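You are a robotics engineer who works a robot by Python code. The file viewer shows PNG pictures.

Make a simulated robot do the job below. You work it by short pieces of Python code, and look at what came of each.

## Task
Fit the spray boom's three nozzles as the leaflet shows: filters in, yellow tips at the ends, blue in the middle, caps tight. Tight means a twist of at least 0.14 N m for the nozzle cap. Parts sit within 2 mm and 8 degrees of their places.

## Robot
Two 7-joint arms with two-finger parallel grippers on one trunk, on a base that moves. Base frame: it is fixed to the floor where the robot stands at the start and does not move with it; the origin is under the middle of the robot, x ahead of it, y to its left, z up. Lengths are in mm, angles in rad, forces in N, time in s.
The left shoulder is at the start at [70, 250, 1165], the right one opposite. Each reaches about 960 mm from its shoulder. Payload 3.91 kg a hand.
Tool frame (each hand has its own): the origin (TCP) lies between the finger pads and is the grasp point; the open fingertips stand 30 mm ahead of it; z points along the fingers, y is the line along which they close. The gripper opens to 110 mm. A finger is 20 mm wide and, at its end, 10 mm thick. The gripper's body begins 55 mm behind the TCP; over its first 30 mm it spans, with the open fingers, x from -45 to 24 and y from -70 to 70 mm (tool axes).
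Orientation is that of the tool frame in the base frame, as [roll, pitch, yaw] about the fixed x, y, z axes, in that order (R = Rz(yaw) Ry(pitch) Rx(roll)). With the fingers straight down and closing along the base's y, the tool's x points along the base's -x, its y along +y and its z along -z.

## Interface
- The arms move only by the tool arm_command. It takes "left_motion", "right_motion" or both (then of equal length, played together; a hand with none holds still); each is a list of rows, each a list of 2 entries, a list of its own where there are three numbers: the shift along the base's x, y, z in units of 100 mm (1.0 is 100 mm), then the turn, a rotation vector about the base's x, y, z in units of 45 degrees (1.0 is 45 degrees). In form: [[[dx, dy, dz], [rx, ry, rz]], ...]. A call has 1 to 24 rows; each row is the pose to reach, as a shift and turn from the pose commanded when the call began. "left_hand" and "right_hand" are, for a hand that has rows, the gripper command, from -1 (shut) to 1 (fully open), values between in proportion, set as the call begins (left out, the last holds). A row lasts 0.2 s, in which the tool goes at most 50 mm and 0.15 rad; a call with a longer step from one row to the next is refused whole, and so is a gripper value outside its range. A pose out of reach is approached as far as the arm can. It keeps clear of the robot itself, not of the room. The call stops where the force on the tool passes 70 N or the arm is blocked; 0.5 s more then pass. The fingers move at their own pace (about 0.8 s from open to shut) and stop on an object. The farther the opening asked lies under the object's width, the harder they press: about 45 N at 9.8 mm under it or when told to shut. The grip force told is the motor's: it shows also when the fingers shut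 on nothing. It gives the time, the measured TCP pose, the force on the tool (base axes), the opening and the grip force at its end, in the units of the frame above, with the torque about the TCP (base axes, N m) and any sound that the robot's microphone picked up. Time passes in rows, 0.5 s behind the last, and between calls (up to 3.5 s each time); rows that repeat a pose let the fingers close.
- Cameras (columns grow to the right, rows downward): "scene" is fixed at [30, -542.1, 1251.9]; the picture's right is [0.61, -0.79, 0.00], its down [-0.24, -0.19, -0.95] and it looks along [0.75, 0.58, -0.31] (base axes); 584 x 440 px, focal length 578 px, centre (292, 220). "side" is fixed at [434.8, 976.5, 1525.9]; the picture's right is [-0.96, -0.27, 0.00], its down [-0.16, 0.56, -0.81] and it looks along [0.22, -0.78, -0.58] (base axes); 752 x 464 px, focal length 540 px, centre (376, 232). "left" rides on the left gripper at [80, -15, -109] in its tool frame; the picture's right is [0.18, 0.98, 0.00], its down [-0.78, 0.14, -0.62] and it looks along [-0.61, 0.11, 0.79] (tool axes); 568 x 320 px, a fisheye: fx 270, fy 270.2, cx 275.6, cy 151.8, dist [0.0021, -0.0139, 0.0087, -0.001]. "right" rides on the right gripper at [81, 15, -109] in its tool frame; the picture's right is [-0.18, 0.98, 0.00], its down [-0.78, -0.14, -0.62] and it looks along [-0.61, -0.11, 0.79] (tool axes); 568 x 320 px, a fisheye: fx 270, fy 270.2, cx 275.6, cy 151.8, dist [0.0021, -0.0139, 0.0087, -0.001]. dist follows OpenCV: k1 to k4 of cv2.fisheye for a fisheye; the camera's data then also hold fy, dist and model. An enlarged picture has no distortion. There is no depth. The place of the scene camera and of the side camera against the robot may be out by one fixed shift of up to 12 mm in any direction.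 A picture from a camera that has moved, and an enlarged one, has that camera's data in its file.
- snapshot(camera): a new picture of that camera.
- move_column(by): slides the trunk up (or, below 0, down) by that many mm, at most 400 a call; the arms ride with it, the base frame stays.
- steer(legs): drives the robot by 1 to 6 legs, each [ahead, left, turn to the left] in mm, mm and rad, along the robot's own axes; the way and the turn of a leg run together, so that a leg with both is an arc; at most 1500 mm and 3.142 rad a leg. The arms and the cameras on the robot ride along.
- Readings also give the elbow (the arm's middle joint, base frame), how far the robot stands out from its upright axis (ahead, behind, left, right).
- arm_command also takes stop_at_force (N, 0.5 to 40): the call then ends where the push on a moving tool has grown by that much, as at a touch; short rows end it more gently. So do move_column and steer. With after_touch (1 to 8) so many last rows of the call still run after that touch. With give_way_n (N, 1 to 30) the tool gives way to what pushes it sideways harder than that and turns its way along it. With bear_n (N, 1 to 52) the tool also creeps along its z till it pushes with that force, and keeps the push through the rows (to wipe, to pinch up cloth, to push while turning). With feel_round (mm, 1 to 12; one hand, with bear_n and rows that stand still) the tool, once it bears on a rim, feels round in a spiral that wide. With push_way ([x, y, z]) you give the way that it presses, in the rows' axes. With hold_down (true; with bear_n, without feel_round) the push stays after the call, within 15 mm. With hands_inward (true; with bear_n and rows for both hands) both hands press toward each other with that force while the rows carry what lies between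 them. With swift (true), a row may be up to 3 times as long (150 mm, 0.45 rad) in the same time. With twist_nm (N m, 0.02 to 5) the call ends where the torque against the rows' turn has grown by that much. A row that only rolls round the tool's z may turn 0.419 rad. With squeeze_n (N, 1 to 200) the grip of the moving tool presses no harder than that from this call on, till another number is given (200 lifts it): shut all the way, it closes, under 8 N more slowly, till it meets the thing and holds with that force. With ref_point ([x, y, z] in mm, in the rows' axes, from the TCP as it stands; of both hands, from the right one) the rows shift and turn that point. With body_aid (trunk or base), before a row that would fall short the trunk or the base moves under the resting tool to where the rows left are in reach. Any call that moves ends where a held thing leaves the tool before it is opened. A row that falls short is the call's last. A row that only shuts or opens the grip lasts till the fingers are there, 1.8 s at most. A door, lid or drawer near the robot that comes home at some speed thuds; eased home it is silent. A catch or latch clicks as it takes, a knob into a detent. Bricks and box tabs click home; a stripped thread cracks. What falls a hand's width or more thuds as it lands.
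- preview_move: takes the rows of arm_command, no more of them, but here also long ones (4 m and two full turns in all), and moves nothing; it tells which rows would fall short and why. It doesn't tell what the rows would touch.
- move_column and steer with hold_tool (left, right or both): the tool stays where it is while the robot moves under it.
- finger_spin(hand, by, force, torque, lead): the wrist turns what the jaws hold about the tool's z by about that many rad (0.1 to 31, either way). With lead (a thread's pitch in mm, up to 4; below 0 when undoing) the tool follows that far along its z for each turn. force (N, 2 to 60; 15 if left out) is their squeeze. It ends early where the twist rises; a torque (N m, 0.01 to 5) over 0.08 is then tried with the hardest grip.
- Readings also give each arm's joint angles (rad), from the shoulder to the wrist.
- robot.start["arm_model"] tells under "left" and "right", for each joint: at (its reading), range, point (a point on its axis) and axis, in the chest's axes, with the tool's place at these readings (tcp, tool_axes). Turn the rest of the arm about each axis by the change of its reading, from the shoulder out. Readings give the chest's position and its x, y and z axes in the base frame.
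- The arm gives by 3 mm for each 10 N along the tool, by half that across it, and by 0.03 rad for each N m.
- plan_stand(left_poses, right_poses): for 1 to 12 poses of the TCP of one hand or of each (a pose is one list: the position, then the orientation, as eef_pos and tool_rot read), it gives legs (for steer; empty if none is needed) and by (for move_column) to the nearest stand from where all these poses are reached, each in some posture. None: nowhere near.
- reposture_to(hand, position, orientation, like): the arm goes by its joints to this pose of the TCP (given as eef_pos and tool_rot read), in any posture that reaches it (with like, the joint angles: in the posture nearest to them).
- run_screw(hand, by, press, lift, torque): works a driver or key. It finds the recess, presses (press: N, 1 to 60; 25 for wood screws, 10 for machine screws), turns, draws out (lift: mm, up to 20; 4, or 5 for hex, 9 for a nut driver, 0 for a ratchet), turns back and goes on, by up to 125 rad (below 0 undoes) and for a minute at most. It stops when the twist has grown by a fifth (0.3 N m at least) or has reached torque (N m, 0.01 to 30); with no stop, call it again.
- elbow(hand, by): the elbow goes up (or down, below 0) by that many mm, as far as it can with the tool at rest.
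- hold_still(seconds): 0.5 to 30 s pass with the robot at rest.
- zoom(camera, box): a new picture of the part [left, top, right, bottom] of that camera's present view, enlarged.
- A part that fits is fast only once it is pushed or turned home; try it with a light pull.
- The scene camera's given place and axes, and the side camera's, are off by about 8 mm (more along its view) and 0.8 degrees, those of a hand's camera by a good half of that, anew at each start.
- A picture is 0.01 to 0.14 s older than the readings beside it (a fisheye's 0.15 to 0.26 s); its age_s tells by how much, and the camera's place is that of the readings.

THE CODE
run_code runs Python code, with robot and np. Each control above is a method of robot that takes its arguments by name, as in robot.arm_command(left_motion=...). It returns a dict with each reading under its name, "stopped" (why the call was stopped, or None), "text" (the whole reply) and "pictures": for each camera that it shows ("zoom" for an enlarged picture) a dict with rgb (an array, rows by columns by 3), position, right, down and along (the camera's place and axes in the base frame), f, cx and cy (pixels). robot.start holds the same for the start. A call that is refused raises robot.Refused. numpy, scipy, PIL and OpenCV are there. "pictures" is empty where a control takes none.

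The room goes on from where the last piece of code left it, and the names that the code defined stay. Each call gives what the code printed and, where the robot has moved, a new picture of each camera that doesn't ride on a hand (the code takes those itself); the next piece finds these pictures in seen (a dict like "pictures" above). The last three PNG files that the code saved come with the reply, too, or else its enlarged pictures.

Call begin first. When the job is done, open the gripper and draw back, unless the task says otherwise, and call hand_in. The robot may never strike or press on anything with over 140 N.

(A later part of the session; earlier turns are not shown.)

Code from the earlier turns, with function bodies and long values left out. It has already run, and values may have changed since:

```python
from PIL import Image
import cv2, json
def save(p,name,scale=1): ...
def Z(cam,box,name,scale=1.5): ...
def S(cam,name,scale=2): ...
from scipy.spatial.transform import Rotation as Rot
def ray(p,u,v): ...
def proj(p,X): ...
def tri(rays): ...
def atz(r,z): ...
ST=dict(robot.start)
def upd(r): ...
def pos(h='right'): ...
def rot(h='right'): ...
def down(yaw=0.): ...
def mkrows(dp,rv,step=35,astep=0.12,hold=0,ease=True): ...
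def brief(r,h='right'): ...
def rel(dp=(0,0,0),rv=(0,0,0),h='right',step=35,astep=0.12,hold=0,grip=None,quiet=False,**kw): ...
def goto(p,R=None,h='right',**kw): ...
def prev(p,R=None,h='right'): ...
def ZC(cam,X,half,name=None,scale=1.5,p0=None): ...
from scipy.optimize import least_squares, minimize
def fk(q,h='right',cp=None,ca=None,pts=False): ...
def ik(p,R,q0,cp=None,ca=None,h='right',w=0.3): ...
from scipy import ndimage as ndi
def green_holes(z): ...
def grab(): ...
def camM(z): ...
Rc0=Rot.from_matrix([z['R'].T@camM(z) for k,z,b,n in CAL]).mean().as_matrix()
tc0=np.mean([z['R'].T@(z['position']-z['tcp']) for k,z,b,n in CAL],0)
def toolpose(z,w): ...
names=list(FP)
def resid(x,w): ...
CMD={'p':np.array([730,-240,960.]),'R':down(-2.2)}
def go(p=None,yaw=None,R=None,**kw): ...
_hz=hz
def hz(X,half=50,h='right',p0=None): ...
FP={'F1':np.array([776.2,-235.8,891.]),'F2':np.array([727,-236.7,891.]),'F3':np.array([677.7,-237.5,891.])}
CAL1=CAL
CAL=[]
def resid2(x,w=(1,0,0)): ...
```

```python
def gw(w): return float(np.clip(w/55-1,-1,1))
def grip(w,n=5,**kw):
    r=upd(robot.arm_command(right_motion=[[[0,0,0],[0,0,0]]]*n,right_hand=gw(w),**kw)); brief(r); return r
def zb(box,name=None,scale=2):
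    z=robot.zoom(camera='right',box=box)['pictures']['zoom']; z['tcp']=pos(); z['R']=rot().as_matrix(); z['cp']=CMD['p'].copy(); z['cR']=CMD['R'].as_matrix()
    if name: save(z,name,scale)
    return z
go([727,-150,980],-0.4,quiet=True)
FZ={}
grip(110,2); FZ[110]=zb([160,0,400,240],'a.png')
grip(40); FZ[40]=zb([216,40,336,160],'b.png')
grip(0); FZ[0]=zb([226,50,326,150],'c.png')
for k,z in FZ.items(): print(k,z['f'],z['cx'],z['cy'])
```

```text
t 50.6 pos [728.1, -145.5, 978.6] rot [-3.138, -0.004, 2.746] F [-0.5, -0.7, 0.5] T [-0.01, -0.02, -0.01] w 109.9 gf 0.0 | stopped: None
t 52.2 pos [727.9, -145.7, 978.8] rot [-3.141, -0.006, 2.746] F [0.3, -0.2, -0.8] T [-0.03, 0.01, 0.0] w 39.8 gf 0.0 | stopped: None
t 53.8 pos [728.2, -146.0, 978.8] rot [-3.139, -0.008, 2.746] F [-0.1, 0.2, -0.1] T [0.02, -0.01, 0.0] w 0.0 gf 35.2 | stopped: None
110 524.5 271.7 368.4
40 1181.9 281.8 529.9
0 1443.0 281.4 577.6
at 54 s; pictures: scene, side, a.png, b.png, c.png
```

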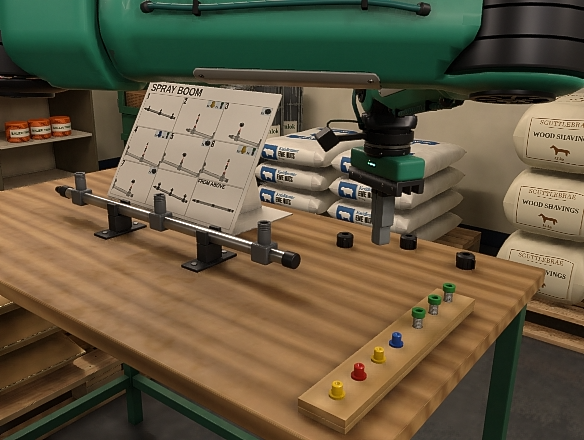

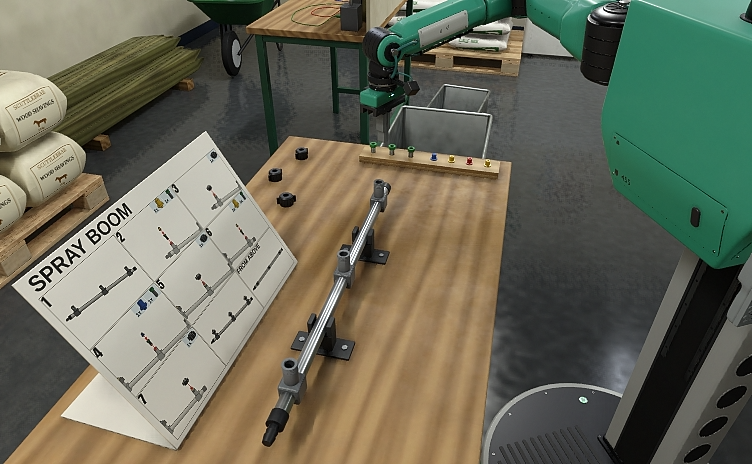

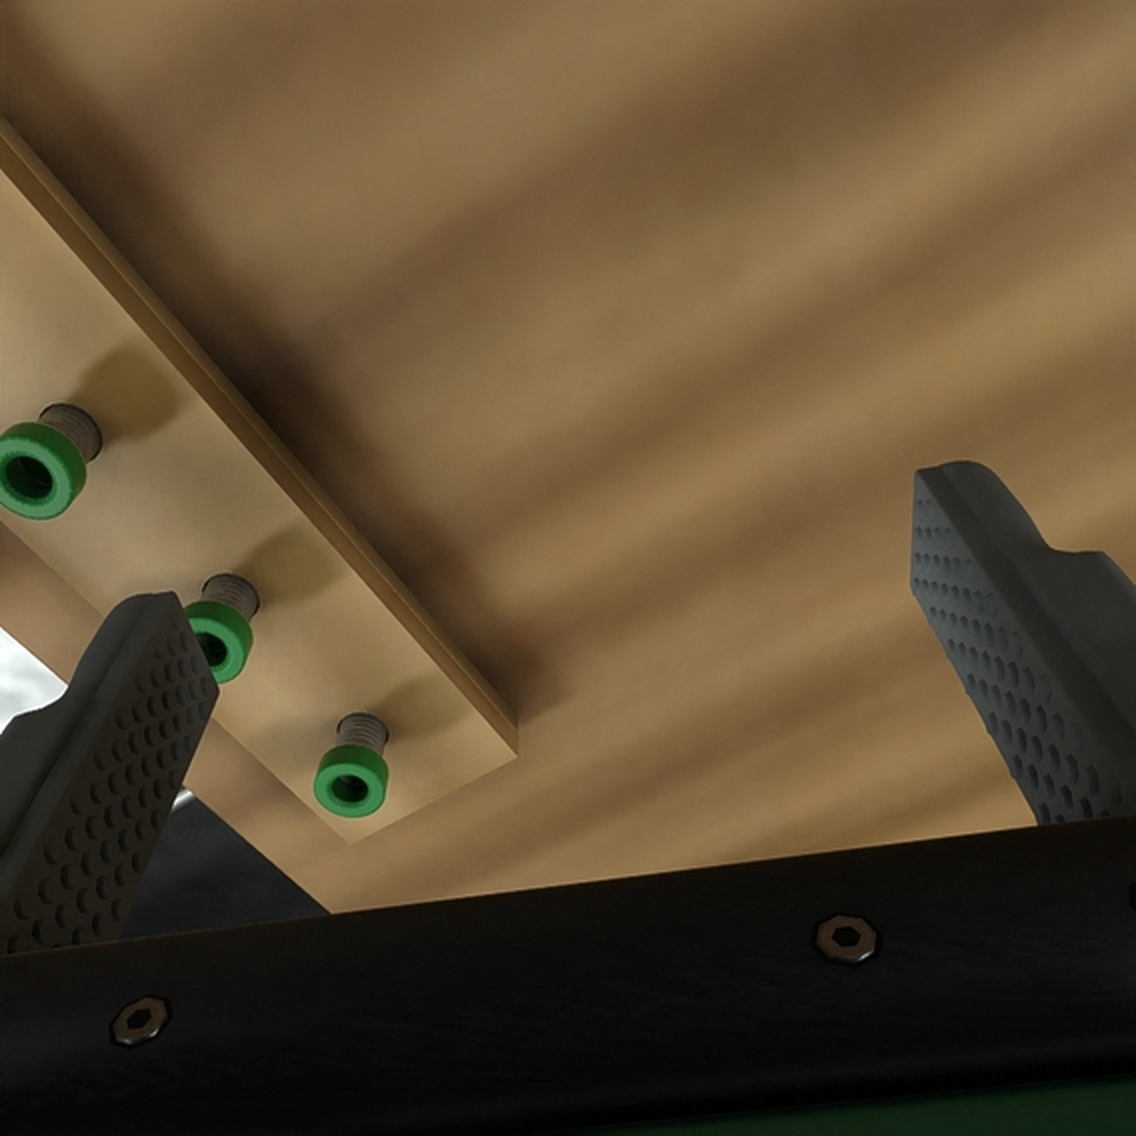

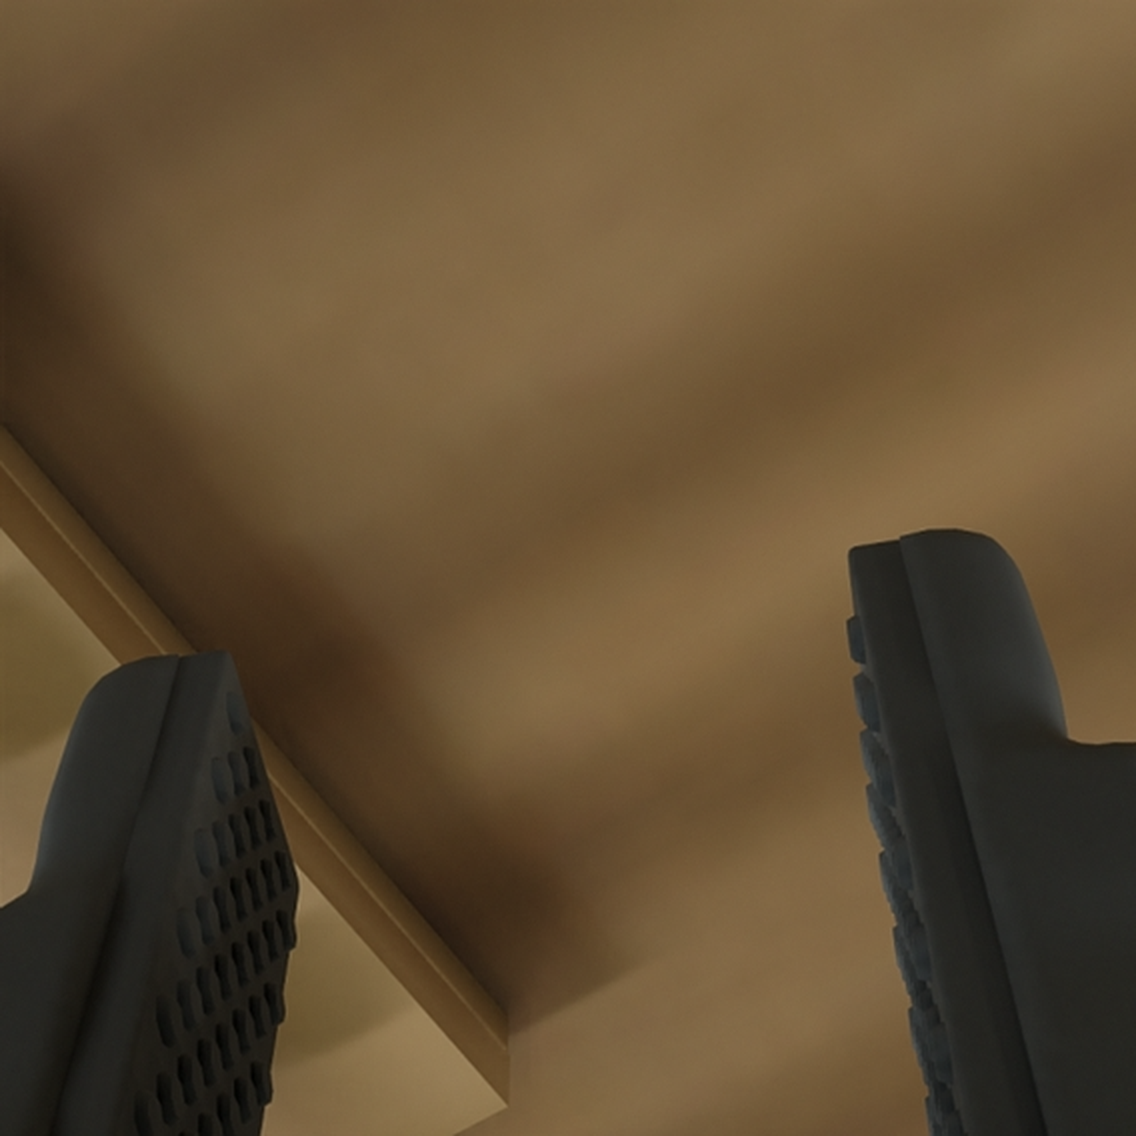

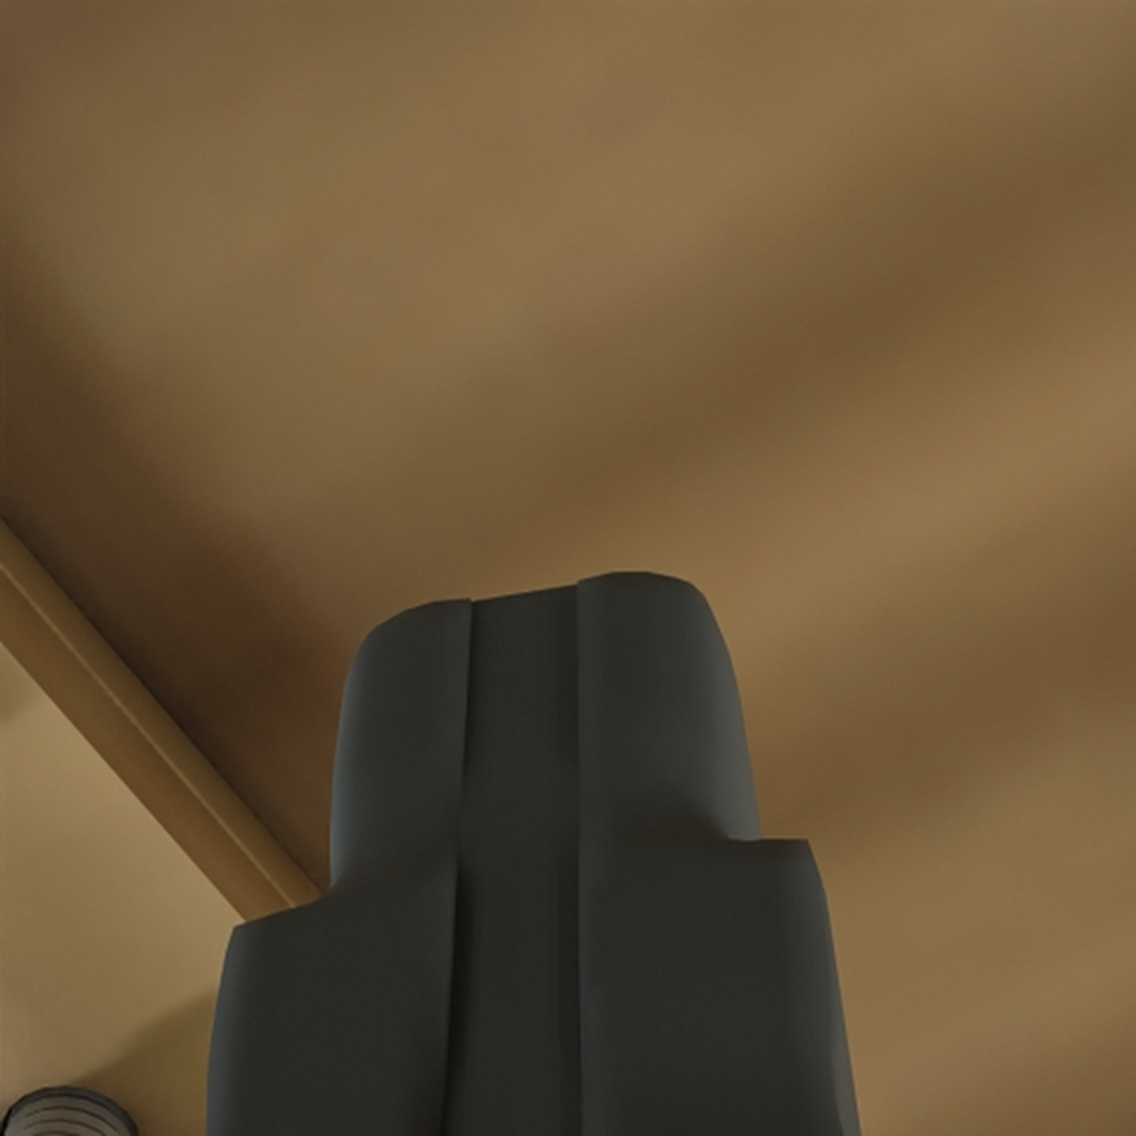

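```python
FO=[(110,176,592,1,-109.9/2),(110,220,690,-1,-109.9/2),(110,917,470,1,109.9/2),(110,910,586,-1,109.9/2),(40,229,652,1,-19.9),(40,299,880,-1,-19.9),(40,849,549,1,19.9),(0,524,592,1,0)]
ALL=[(k,z,b,n) for k,z,b,n in CAL1+CAL]
views=sorted(set(n for k,z,b,n in ALL)); VP={}
for k,z,b,n in ALL: VP[n]=toolpose(z,0.5)
def resid3(x):
    Rc=Rc0@Rot.from_rotvec(x[:3]).as_matrix(); tc=tc0+x[3:6]; out=[]
    a,zt,e=x[15:18]; V=x[18:].reshape(-1,6); dRs=Rot.from_rotvec(V[:,3:]).as_matrix()
    for k,z,b,n in ALL:
        i=views.index(n); X=x[6+3*names.index(k):][:3]; t,R=VP[n]; t=t+V[i,:3]; R=R@dRs[i]
        c=Rc.T@(R.T@(X-t)-tc)
        out+= [(c[0]-c[2]*(b[0]-z['cx'])/z['f'])/.15, (c[1]-c[2]*(b[1]-z['cy'])/z['f'])/.15]
    fo=[]
    for w,u,v,sx,y in FO:
        z=FZ[w]; c=Rc.T@(np.array([sx*a,y+np.sign(y)*e,zt])-tc)
        fo+=[(c[0]-c[2]*(u/2-z['cx'])/z['f'])/.2,(c[1]-c[2]*(v/2-z['cy'])/z['f'])/.2]
    return np.r_[fo,out,(V[:,:3]/0.5).ravel(),(V[:,3:]/0.0015).ravel(),x[3:6]/3,x[:3]/0.006,(a-10)/1,(zt-30)/.7,e/.4]
x0=np.r_[np.zeros(6),np.concatenate([FP[k] for k in names]),10,30,0,np.zeros(6*len(views))]
s=least_squares(resid3,x0); x=s.x
cov=np.linalg.inv(s.jac.T@s.jac); sd_=np.sqrt(np.diag(cov))
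print(np.sqrt(np.mean(s.fun**2)),x[:3]*1000,sd_[:3]*1000,x[3:6],sd_[3:6],'\n',x[6:15].reshape(3,3),x[15:18],sd_[15:18]); print(s.fun[:16]*.2)
RC=Rc0@Rot.from_rotvec(x[:3]).as_matrix(); TC=tc0+x[3:6]
```

```text
0.5969134217985547 [-0.34 -1.75 -1.03] [1.98 2.41 1.49] [-0.73  0.13 -1.94] [0.43 0.42 0.8 ] 
 [[ 777.24 -235.94  890.55]
 [ 727.27 -236.77  890.75]
 [ 677.32 -237.52  890.82]] [ 9.47 30.12  0.82] [0.09 0.68 0.14]
[-0.13 -0.1  -0.02 -0.02 -0.3   0.02  0.06 -0.16  0.04 -0.08  0.01  0.25
 -0.07  0.03  0.16  0.16]
at 54 s; pictures: none, as the robot has not moved
```

```python
def corr(z):
    t,R=toolpose(z,0.5); c=dict(z); M=R@RC
    c['position']=t+R@TC; c['right'],c['down'],c['along']=M.T; c['t']=t; c['Rt']=R
    return c
def toolcam(z):
    c=dict(z); c['position']=TC.copy(); c['right'],c['down'],c['along']=RC.T; return c
def look(X,half=45):
    z=hz(X,half); return None if z is None else corr(z)
def projN(p,X):
    d=np.asarray(X,float)-p['position']; c=d@np.array([p['right'],p['down'],p['along']]).T
    return np.stack([p['cx']+p['f']*c[...,0]/c[...,2],p['cy']+p['f']*c[...,1]/c[...,2]],-1)
def samp(p,X):
    uv=projN(p,X)-0.5; a=p['rgb'].astype(np.float32)
    return cv2.remap(a,uv[...,0].astype(np.float32),uv[...,1].astype(np.float32),cv2.INTER_CUBIC)
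def rect(p,X,half=20,res=0.08):
    g=np.arange(-half,half,res); xx,yy=np.meshgrid(g,-g)
    return np.clip(samp(p,np.stack([X[0]+xx,X[1]+yy,X[2]+0*xx],-1)),0,255).astype(np.uint8)
def draw(p,circles,scale=1.5,gamma=1.0):
    im=(255*(p['rgb']/255.)**gamma).astype(np.uint8)
    im=cv2.resize(im,None,fx=scale,fy=scale,interpolation=cv2.INTER_CUBIC)
    th=np.linspace(0,2*np.pi,48,endpoint=False)
    for X,r_ in circles:
        uv=projN(p,np.array(X)+r_*np.stack([np.cos(th),np.sin(th),0*th],-1))*scale-.5
        for u,v in uv: cv2.circle(im,(int(round(u)),int(round(v))),1,(255,0,255),-1)
    return im
def tile(ims,name,cols=3):
    h=max(i.shape[0] for i in ims); w=max(i.shape[1] for i in ims); rows=-(-len(ims)//cols)
    o=np.zeros((rows*h,min(cols,len(ims))*w,3),np.uint8)
    for n,i in enumerate(ims): o[n//cols*h:n//cols*h+i.shape[0],n%cols*w:n%cols*w+i.shape[1]]=i
    Image.fromarray(o).save(name)
grip(60,2)
P={'N1':[682,535,960],'N2':[685,286,957],'N3':[690,39,955],'B':[617,-238.5,882],'Y1':[567,-239,882],'R':[517,-240,882],'Y2':[467,-241,882],'C1':[917,26,872],'C2':[989,-73,872],'C3':[971,-200,872]}
P={k:np.array(v,float) for k,v in P.items()}
V={}
def survey(k,off,yaw=-0.4,half=45):
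    go(P[k]+off,yaw,hold=3,quiet=True); z=look(P[k],half); V.setdefault(k,[]).append(z); return z
go([700,-100,1040],quiet=True)
ims=[]
for k in ['N3','N2','N1']:
    for off in ([0,0,60],[-45,20,65]):
        z=survey(k,np.array(off)); ims.append(draw(z,[(P[k],11)],1))
    go(P[k]+[0,0,90],quiet=True)
tile(ims,'a.png',2)
```

```text
t 54.8 pos [727.1, -145.6, 978.5] rot [3.141, -0.008, 2.747] F [-0.5, -0.3, -0.1] T [0.0, 0.01, -0.01] w 60.2 gf 0.0 | stopped: None
at 70 s; pictures: scene, side, a.png
```

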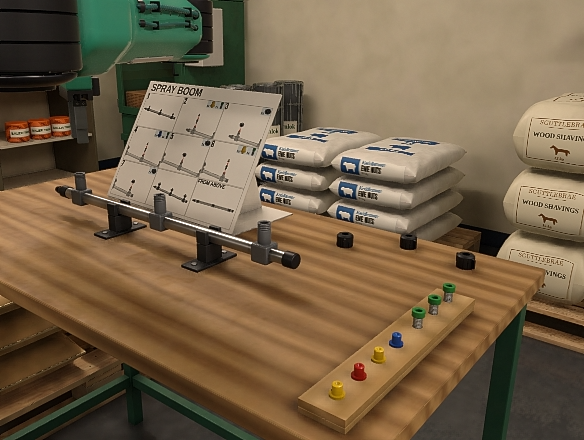

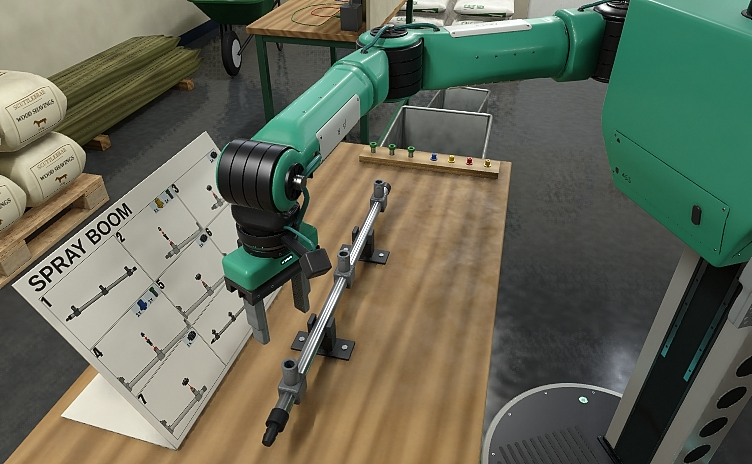

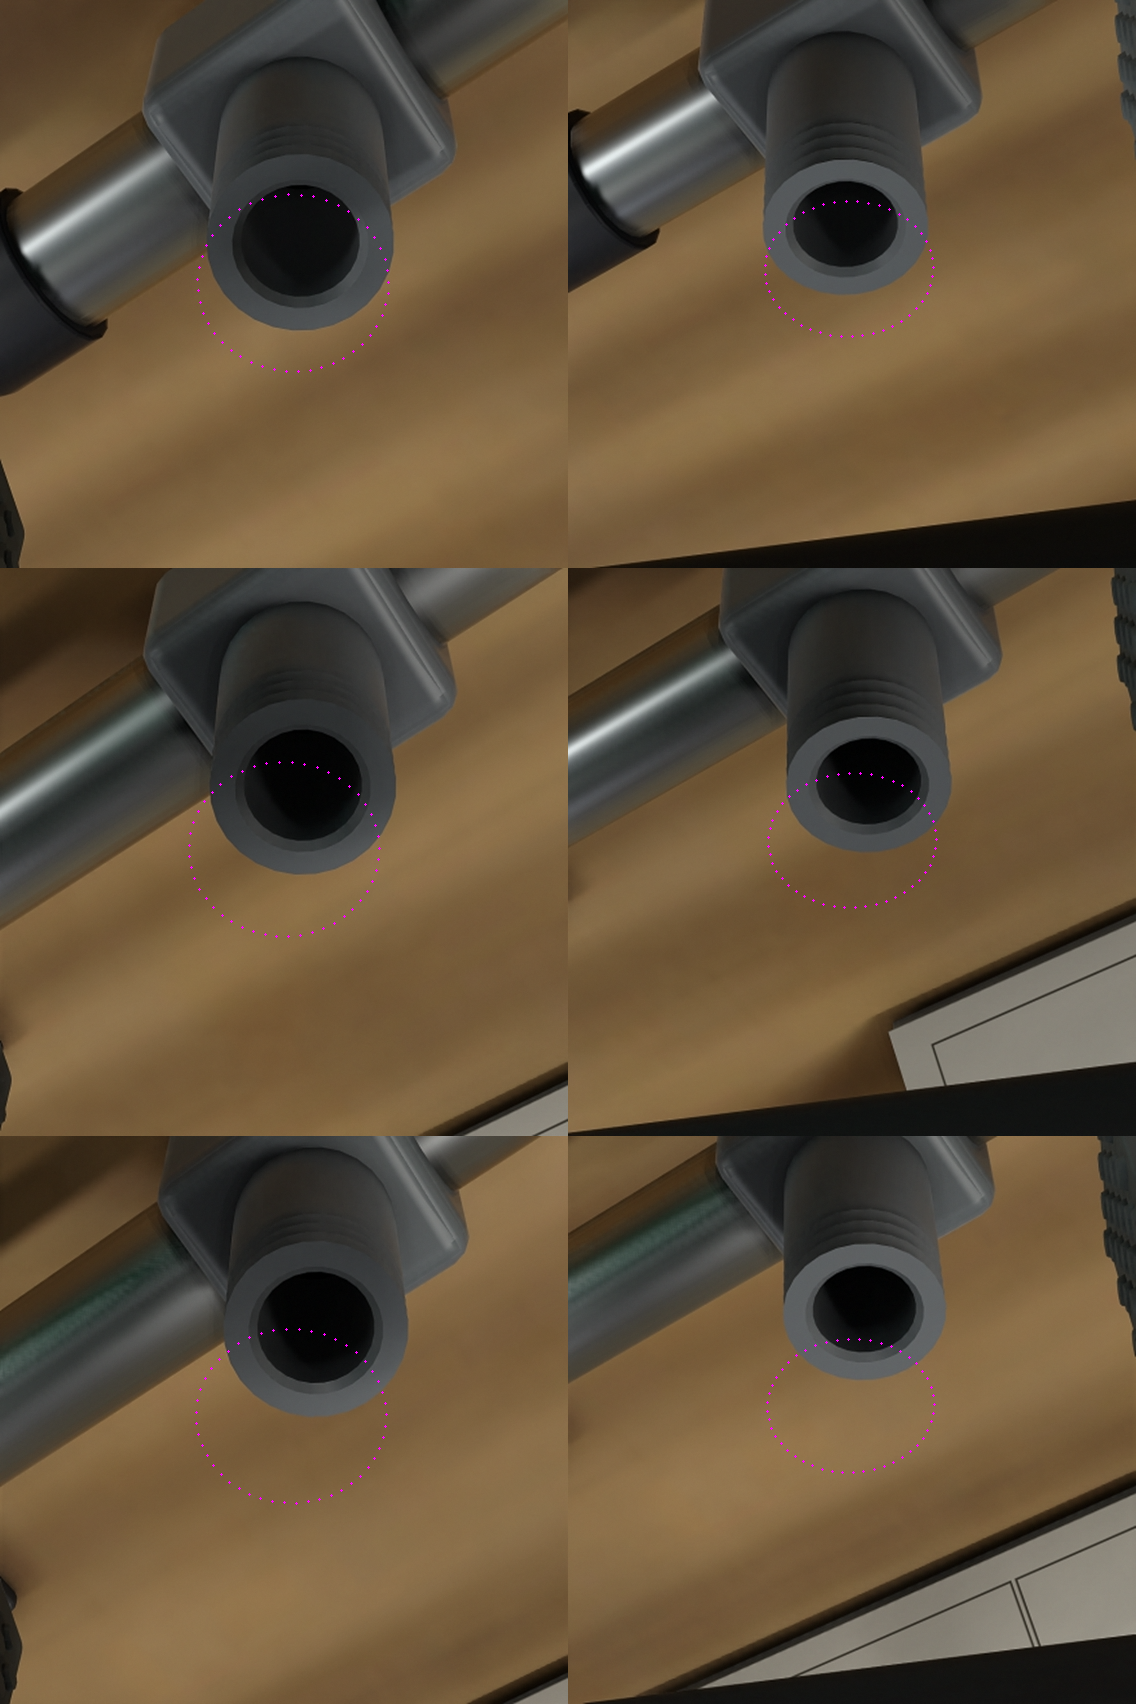

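```python
def fitc(p,X,r0,win=1.0,sign=0,fixr=False,arcs=None,iters=3,verbose=False):
    # fit a circle in the plane z=X[2] of the frame of p; sign>0: brighter outside
    X=np.array(X,float); r_=r0
    th=np.linspace(0,2*np.pi,120,endpoint=False)
    if arcs is not None:
        d=p['position'][:2]-X[:2]; a0=np.arctan2(d[1],d[0]); rel_=np.abs((th-a0+np.pi)%(2*np.pi)-np.pi)
        th=th[(rel_>=np.radians(arcs[0]))&(rel_<=np.radians(arcs[1]))]
    U=np.stack([np.cos(th),np.sin(th),0*th],-1)
    for it in range(iters):
        w=win if it==0 else min(win,0.6)
        rs=np.arange(-w-.2,w+.2,0.04)+r_
        im=samp(p,X+U[:,None,:]*rs[None,:,None]); im=np.log(np.clip(im,0,255)+12)
        g=ndi.gaussian_filter1d(im,2.0,axis=1,order=1)
        sc_=np.linalg.norm(g,axis=2) if sign==0 else sign*g.sum(2)
        sc_[:,:4]=-9; sc_[:,-4:]=-9
        i=sc_.argmax(1); pts=X[:2]+U[:,:2]*rs[i][:,None]; wt=np.sqrt(np.clip(sc_.max(1),1e-6,None)/np.percentile(sc_.max(1),80)).clip(0,1)
        f=lambda v:wt*(np.linalg.norm(pts-v[:2],axis=1)-(r0 if fixr else v[2]))
        s=least_squares(f,[X[0],X[1],r_],loss='cauchy',f_scale=0.08)
        X[:2]=s.x[:2]; r_=r0 if fixr else s.x[2]
    return X,r_,float(np.median(np.abs(s.fun)))
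def darkhole(p,X,r_,search=12):
    # coarse: dark disc of radius r_ in a lighter ring
    res=0.2; im=np.log(rect(p,X,search+r_*1.6,res).astype(np.float32).sum(2)+30)
    n=int(r_*1.45/res); g=np.arange(-n,n+1)*res; d=np.hypot(*np.meshgrid(g,g))
    a=(d<r_*.92)&(d>r_*0.4); b=(d>r_*1.08)&(d<r_*1.42); T=(b/b.sum()-a/a.sum()).astype(np.float32)
    c=cv2.matchTemplate(im,T,cv2.TM_CCORR); j,i=np.unravel_index(c.argmax(),c.shape); h=search+r_*1.6
    return np.array([X[0]-h+(i+n)*res,X[1]+h-(j+n)*res,X[2]])
ims=[]
for k in ['N3','N2','N1']:
    rays=[];ro=[]
    for z in V[k]:
        X=darkhole(z,[*P[k][:2],951],7); X,r_,e=fitc(z,X,7,1.0,1); rays.append(ray(z,*proj(z,X)))
        Xo,ro_,eo=fitc(z,X+[0,0,1],11,1.0,0); print(k,X,round(r_,2),round(e,3),Xo,round(ro_,2),round(eo,3),z['t']-z['cp']); ims.append(draw(z,[(X,r_),(Xo,ro_)],1)); ro.append(ray(z,*proj(z,Xo)))
    print('  ->',tri(rays),tri(ro))
tile(ims,'a.png',2)
```

```text
N3 [687.35  41.65 951.  ] 6.84 0.001 [687.33  41.67 952.  ] 10.78 0.009 [ 0.25  0.04 -1.36]
N3 [685.91  41.06 951.  ] 6.81 0.0 [685.88  41.07 952.  ] 10.8 0.024 [ 0.18  1.84 -1.24]
  -> (array([688.57,  40.15, 946.99]), [0.6, 0.6]) (array([688.56,  40.16, 947.98]), [0.6, 0.6])
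N2 [681.58 290.79 951.  ] 6.85 0.001 [681.56 290.81 952.  ] 10.83 0.027 [-2.43  1.37 -0.67]
N2 [681.6  290.79 951.  ] 6.84 0.002 [681.55 290.81 952.  ] 10.84 0.02 [-1.15  1.62 -1.95]
  -> (array([681.56, 290.81, 951.06]), [0.0, 0.0]) (array([681.57, 290.8 , 951.98]), [0.0, 0.0])
N1 [677.5  541.29 951.  ] 6.84 0.001 [677.49 541.32 952.  ] 10.81 0.022 [-2.27  1.81 -0.75]
N1 [675.   541.72 951.  ] 6.79 0.002 [674.94 541.74 952.  ] 10.78 0.001 [-2.05  0.42  0.2 ]
  -> (array([681.27, 538.63, 940.32]), [0.3, 0.3]) (array([681.31, 538.61, 941.22]), [0.3, 0.3])
at 70 s; pictures: a.png
```

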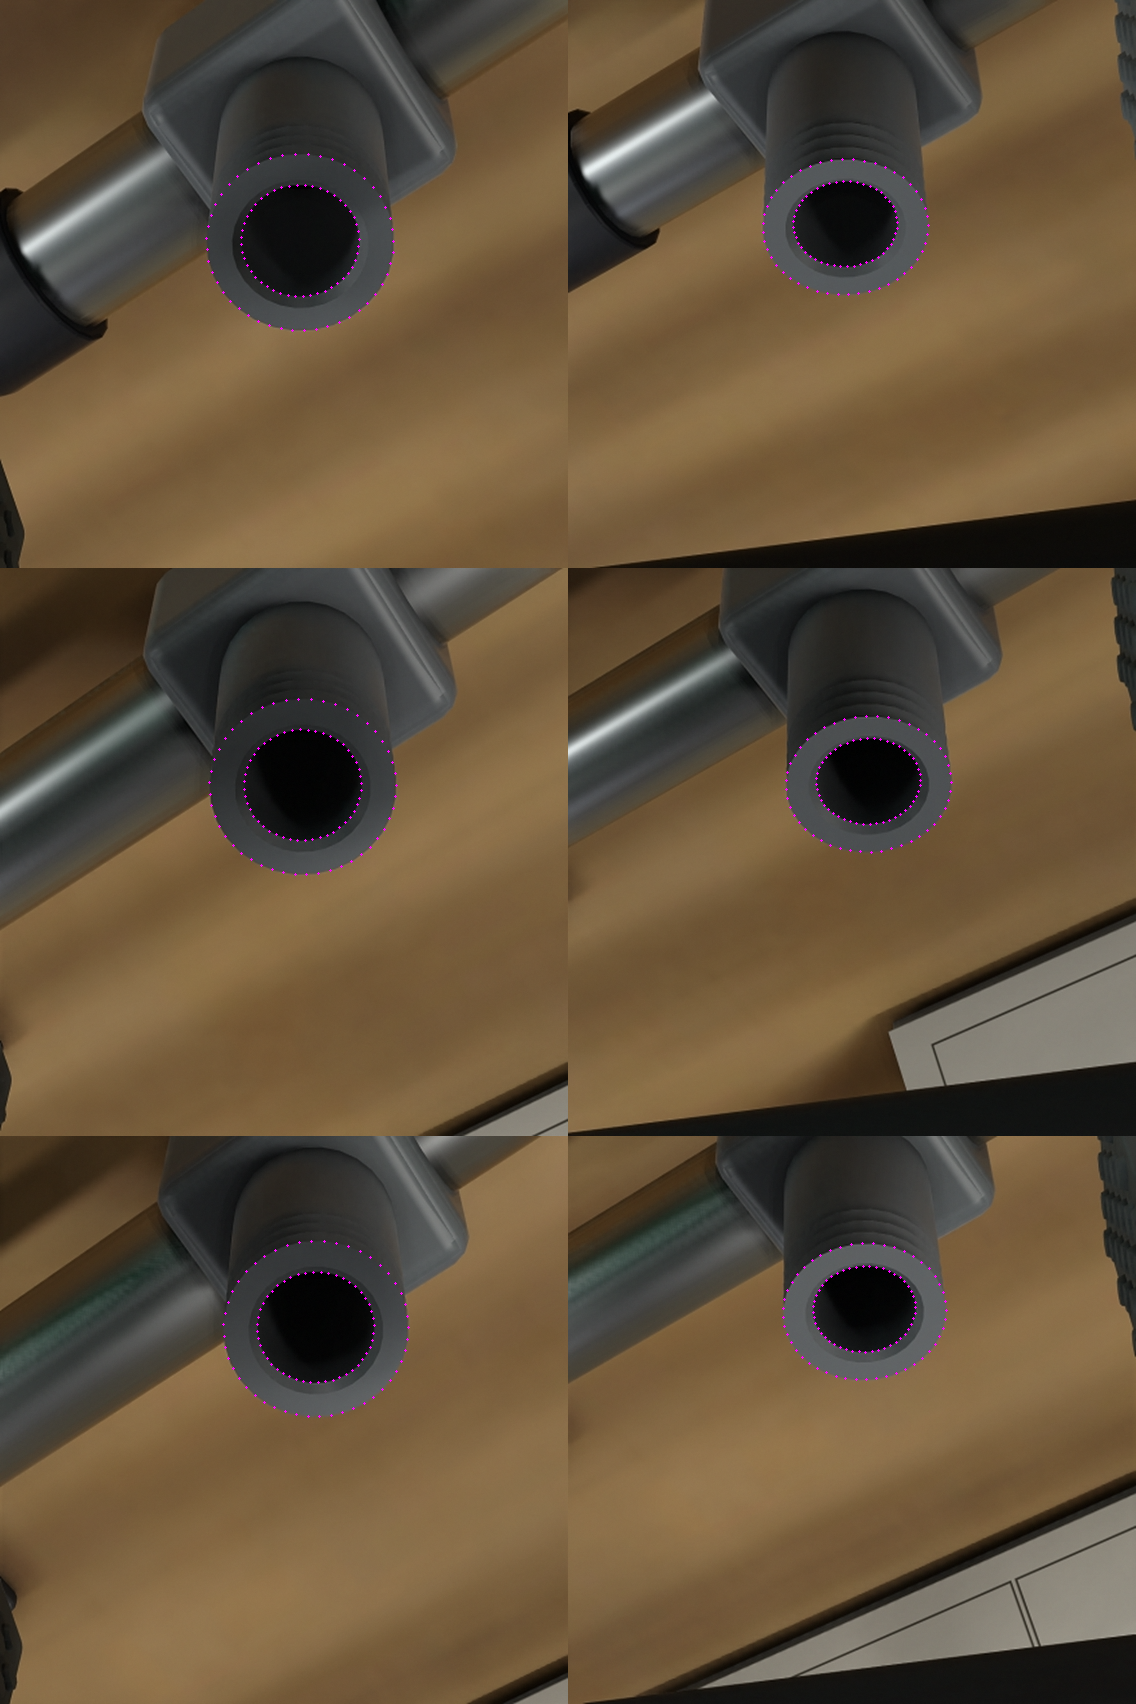

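```python
ims=[]
for k in ['N3','N2','N1']:
    Xs=[]
    for z in V[k]:
        X=darkhole(z,[*P[k][:2],948.3],7); X,r_,e=fitc(z,X,7,1.0,1); Xs.append(X)
    P[k]=np.r_[np.mean(Xs,0)[:2],949.3]; print(k,Xs,P[k])
go([690,100,1050],quiet=True); go([850,0,1040],quiet=True)
for k in ['C1','C2','C3']:
    for off,yw in (([0,0,65],-0.4),([-10,0,65],-1.4)):
        z=survey(k,np.array(off),yw); ims.append(draw(z,[(P[k],13)],1,0.6))
tile(ims,'a.png',2)
ims=[]
go([800,-220,980],-0.4,quiet=True)
for k in ['B','Y1','Y2']:
    for off,yw in (([0,0,60],-0.4),([0,0,60],-1.4)):
        z=survey(k,np.array(off),yw); ims.append(draw(z,[(P[k],6)],1))
tile(ims,'b.png',2)
```

```text
N3 [array([688.34,  41.  , 948.3 ]), array([687.53,  40.09, 948.3 ])] [687.94  40.54 949.3 ]
N2 [array([682.59, 290.16, 948.3 ]), array([683.24, 289.87, 948.3 ])] [682.92 290.02 949.3 ]
N1 [array([678.48, 540.69, 948.3 ]), array([676.56, 540.87, 948.3 ])] [677.52 540.78 949.3 ]
at 107 s; pictures: scene, side, a.png, b.png
```

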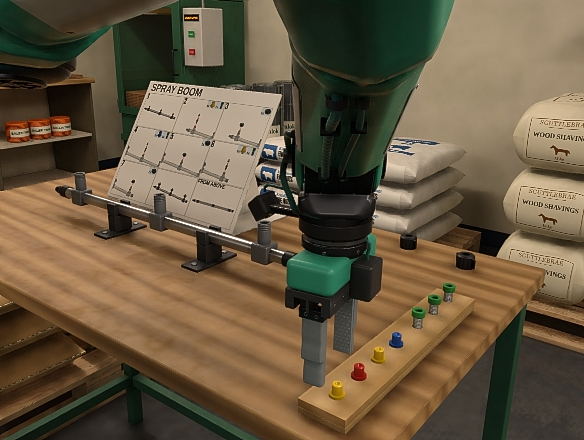

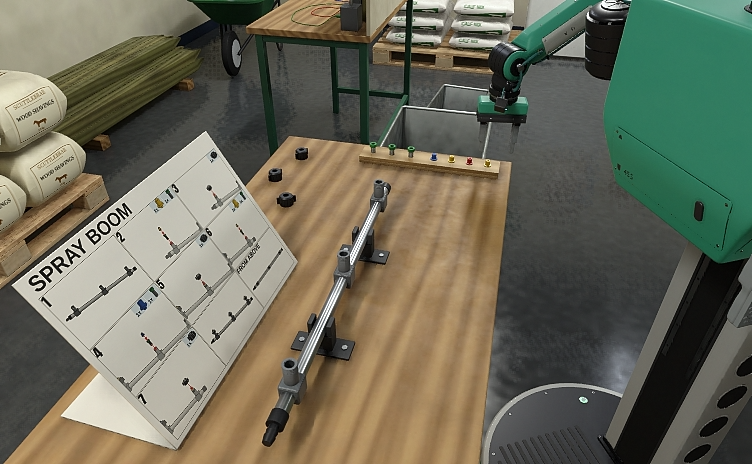

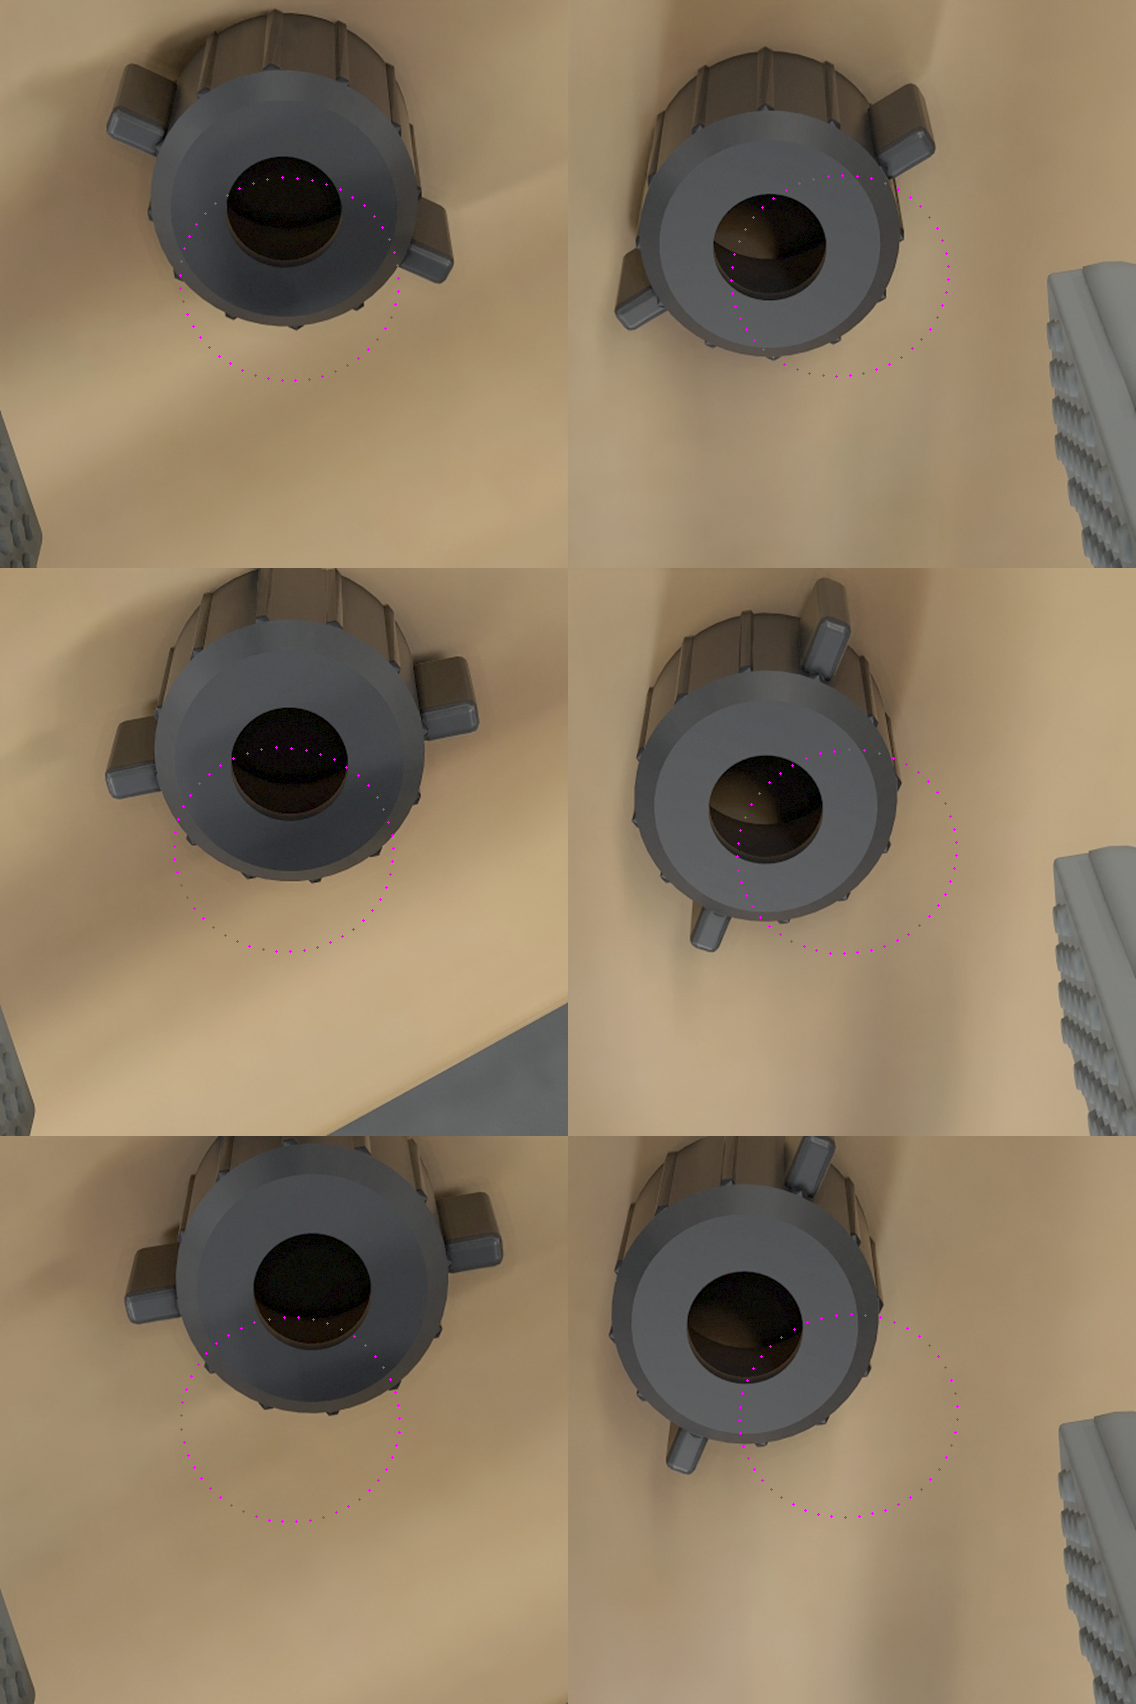

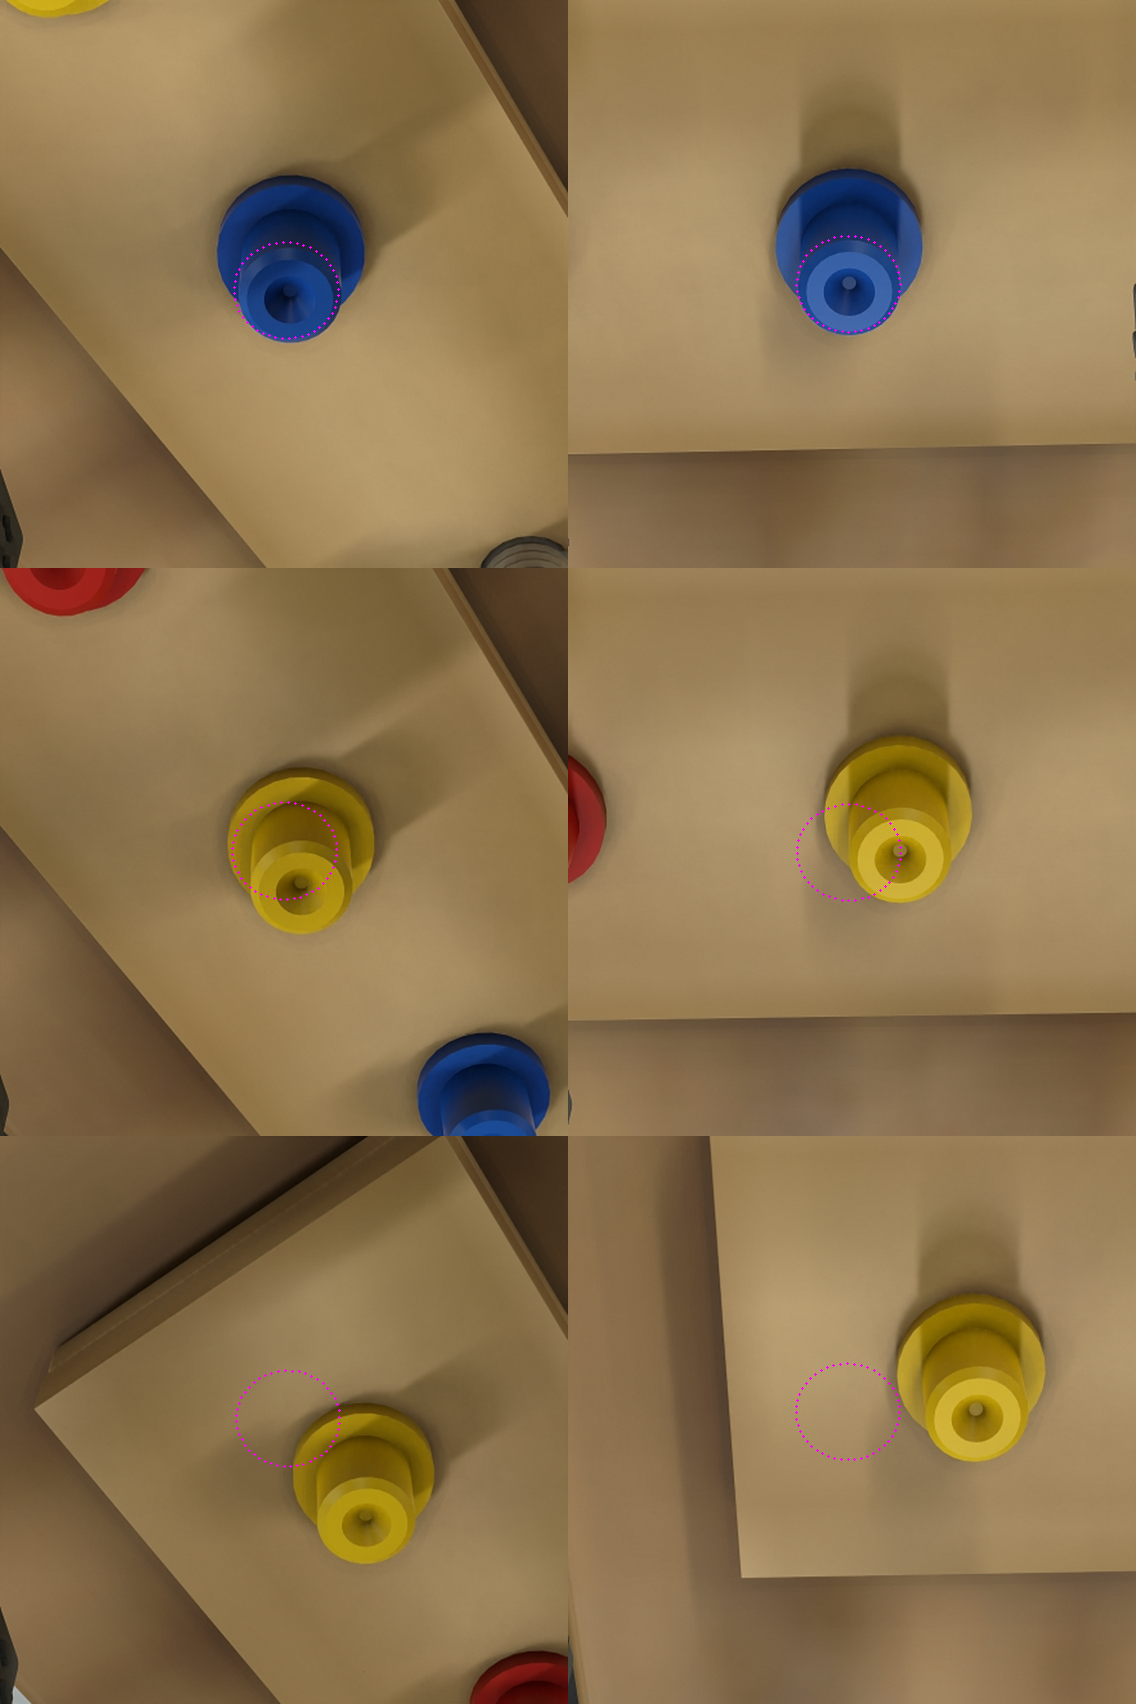

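```python
px={'B':[(290,299),(849-568,292)],'Y1':[(301,891-568),(900-568,860-568)],'Y2':[(365,1525-1136),(976-568,1418-1136)],
'C1':[(284,212),(770-568,247)],'C2':[(289.5,764-568),(766-568,809-568)],'C3':[(312,1292-1136),(745-568,1327-1136)]}
for k in px:
    X,e=tri([ray(z,*uv) for z,uv in zip(V[k],px[k])]); print(k,X,e); P[k]=X
wings={'C1':[((112,122),(447,270)),((928-568,146),(620-568,320))],'C2':[((110,785-568),(476,716-568)),((838-568,628-568),(703-568,946-568))],'C3':[((128,1310-1136),(500,1250-1136)),((822-568,1140-1136),(680-568,1468-1136))]}
for k in wings:
    for z,(a,b) in zip(V[k],wings[k]):
        d=atz(ray(z,*a),P[k][2]-4)-atz(ray(z,*b),P[k][2]-4); print(k,np.linalg.norm(d).round(1),(np.arctan2(d[1],d[0])%np.pi).round(3))
go([560,-200,1050],-0.4,quiet=True); go([650,-50,1150],-0.4,quiet=True)
z1=ZC('scene',P['C3'],48,'a.png',2); z2=ZC('scene',[650,-240,885],48,'b.png',2)
```

```text
B [ 617.02 -238.02  884.67] [0.1, 0.1]
Y1 [ 572.95 -240.64  880.19] [0.0, 0.0]
Y2 [ 481.5  -239.55  886.5 ] [0.0, 0.0]
C1 [908.67  30.84 873.49] [0.1, 0.1]
C2 [979.35 -65.8  874.61] [0.1, 0.1]
C3 [ 958.99 -189.05  871.34] [0.3, 0.3]
C1 42.8 0.564
C1 42.8 0.536
C2 42.9 1.185
C2 41.9 1.181
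C3 43.5 1.157
C3 43.0 1.16
at 111 s; pictures: scene, side, a.png, b.png
```

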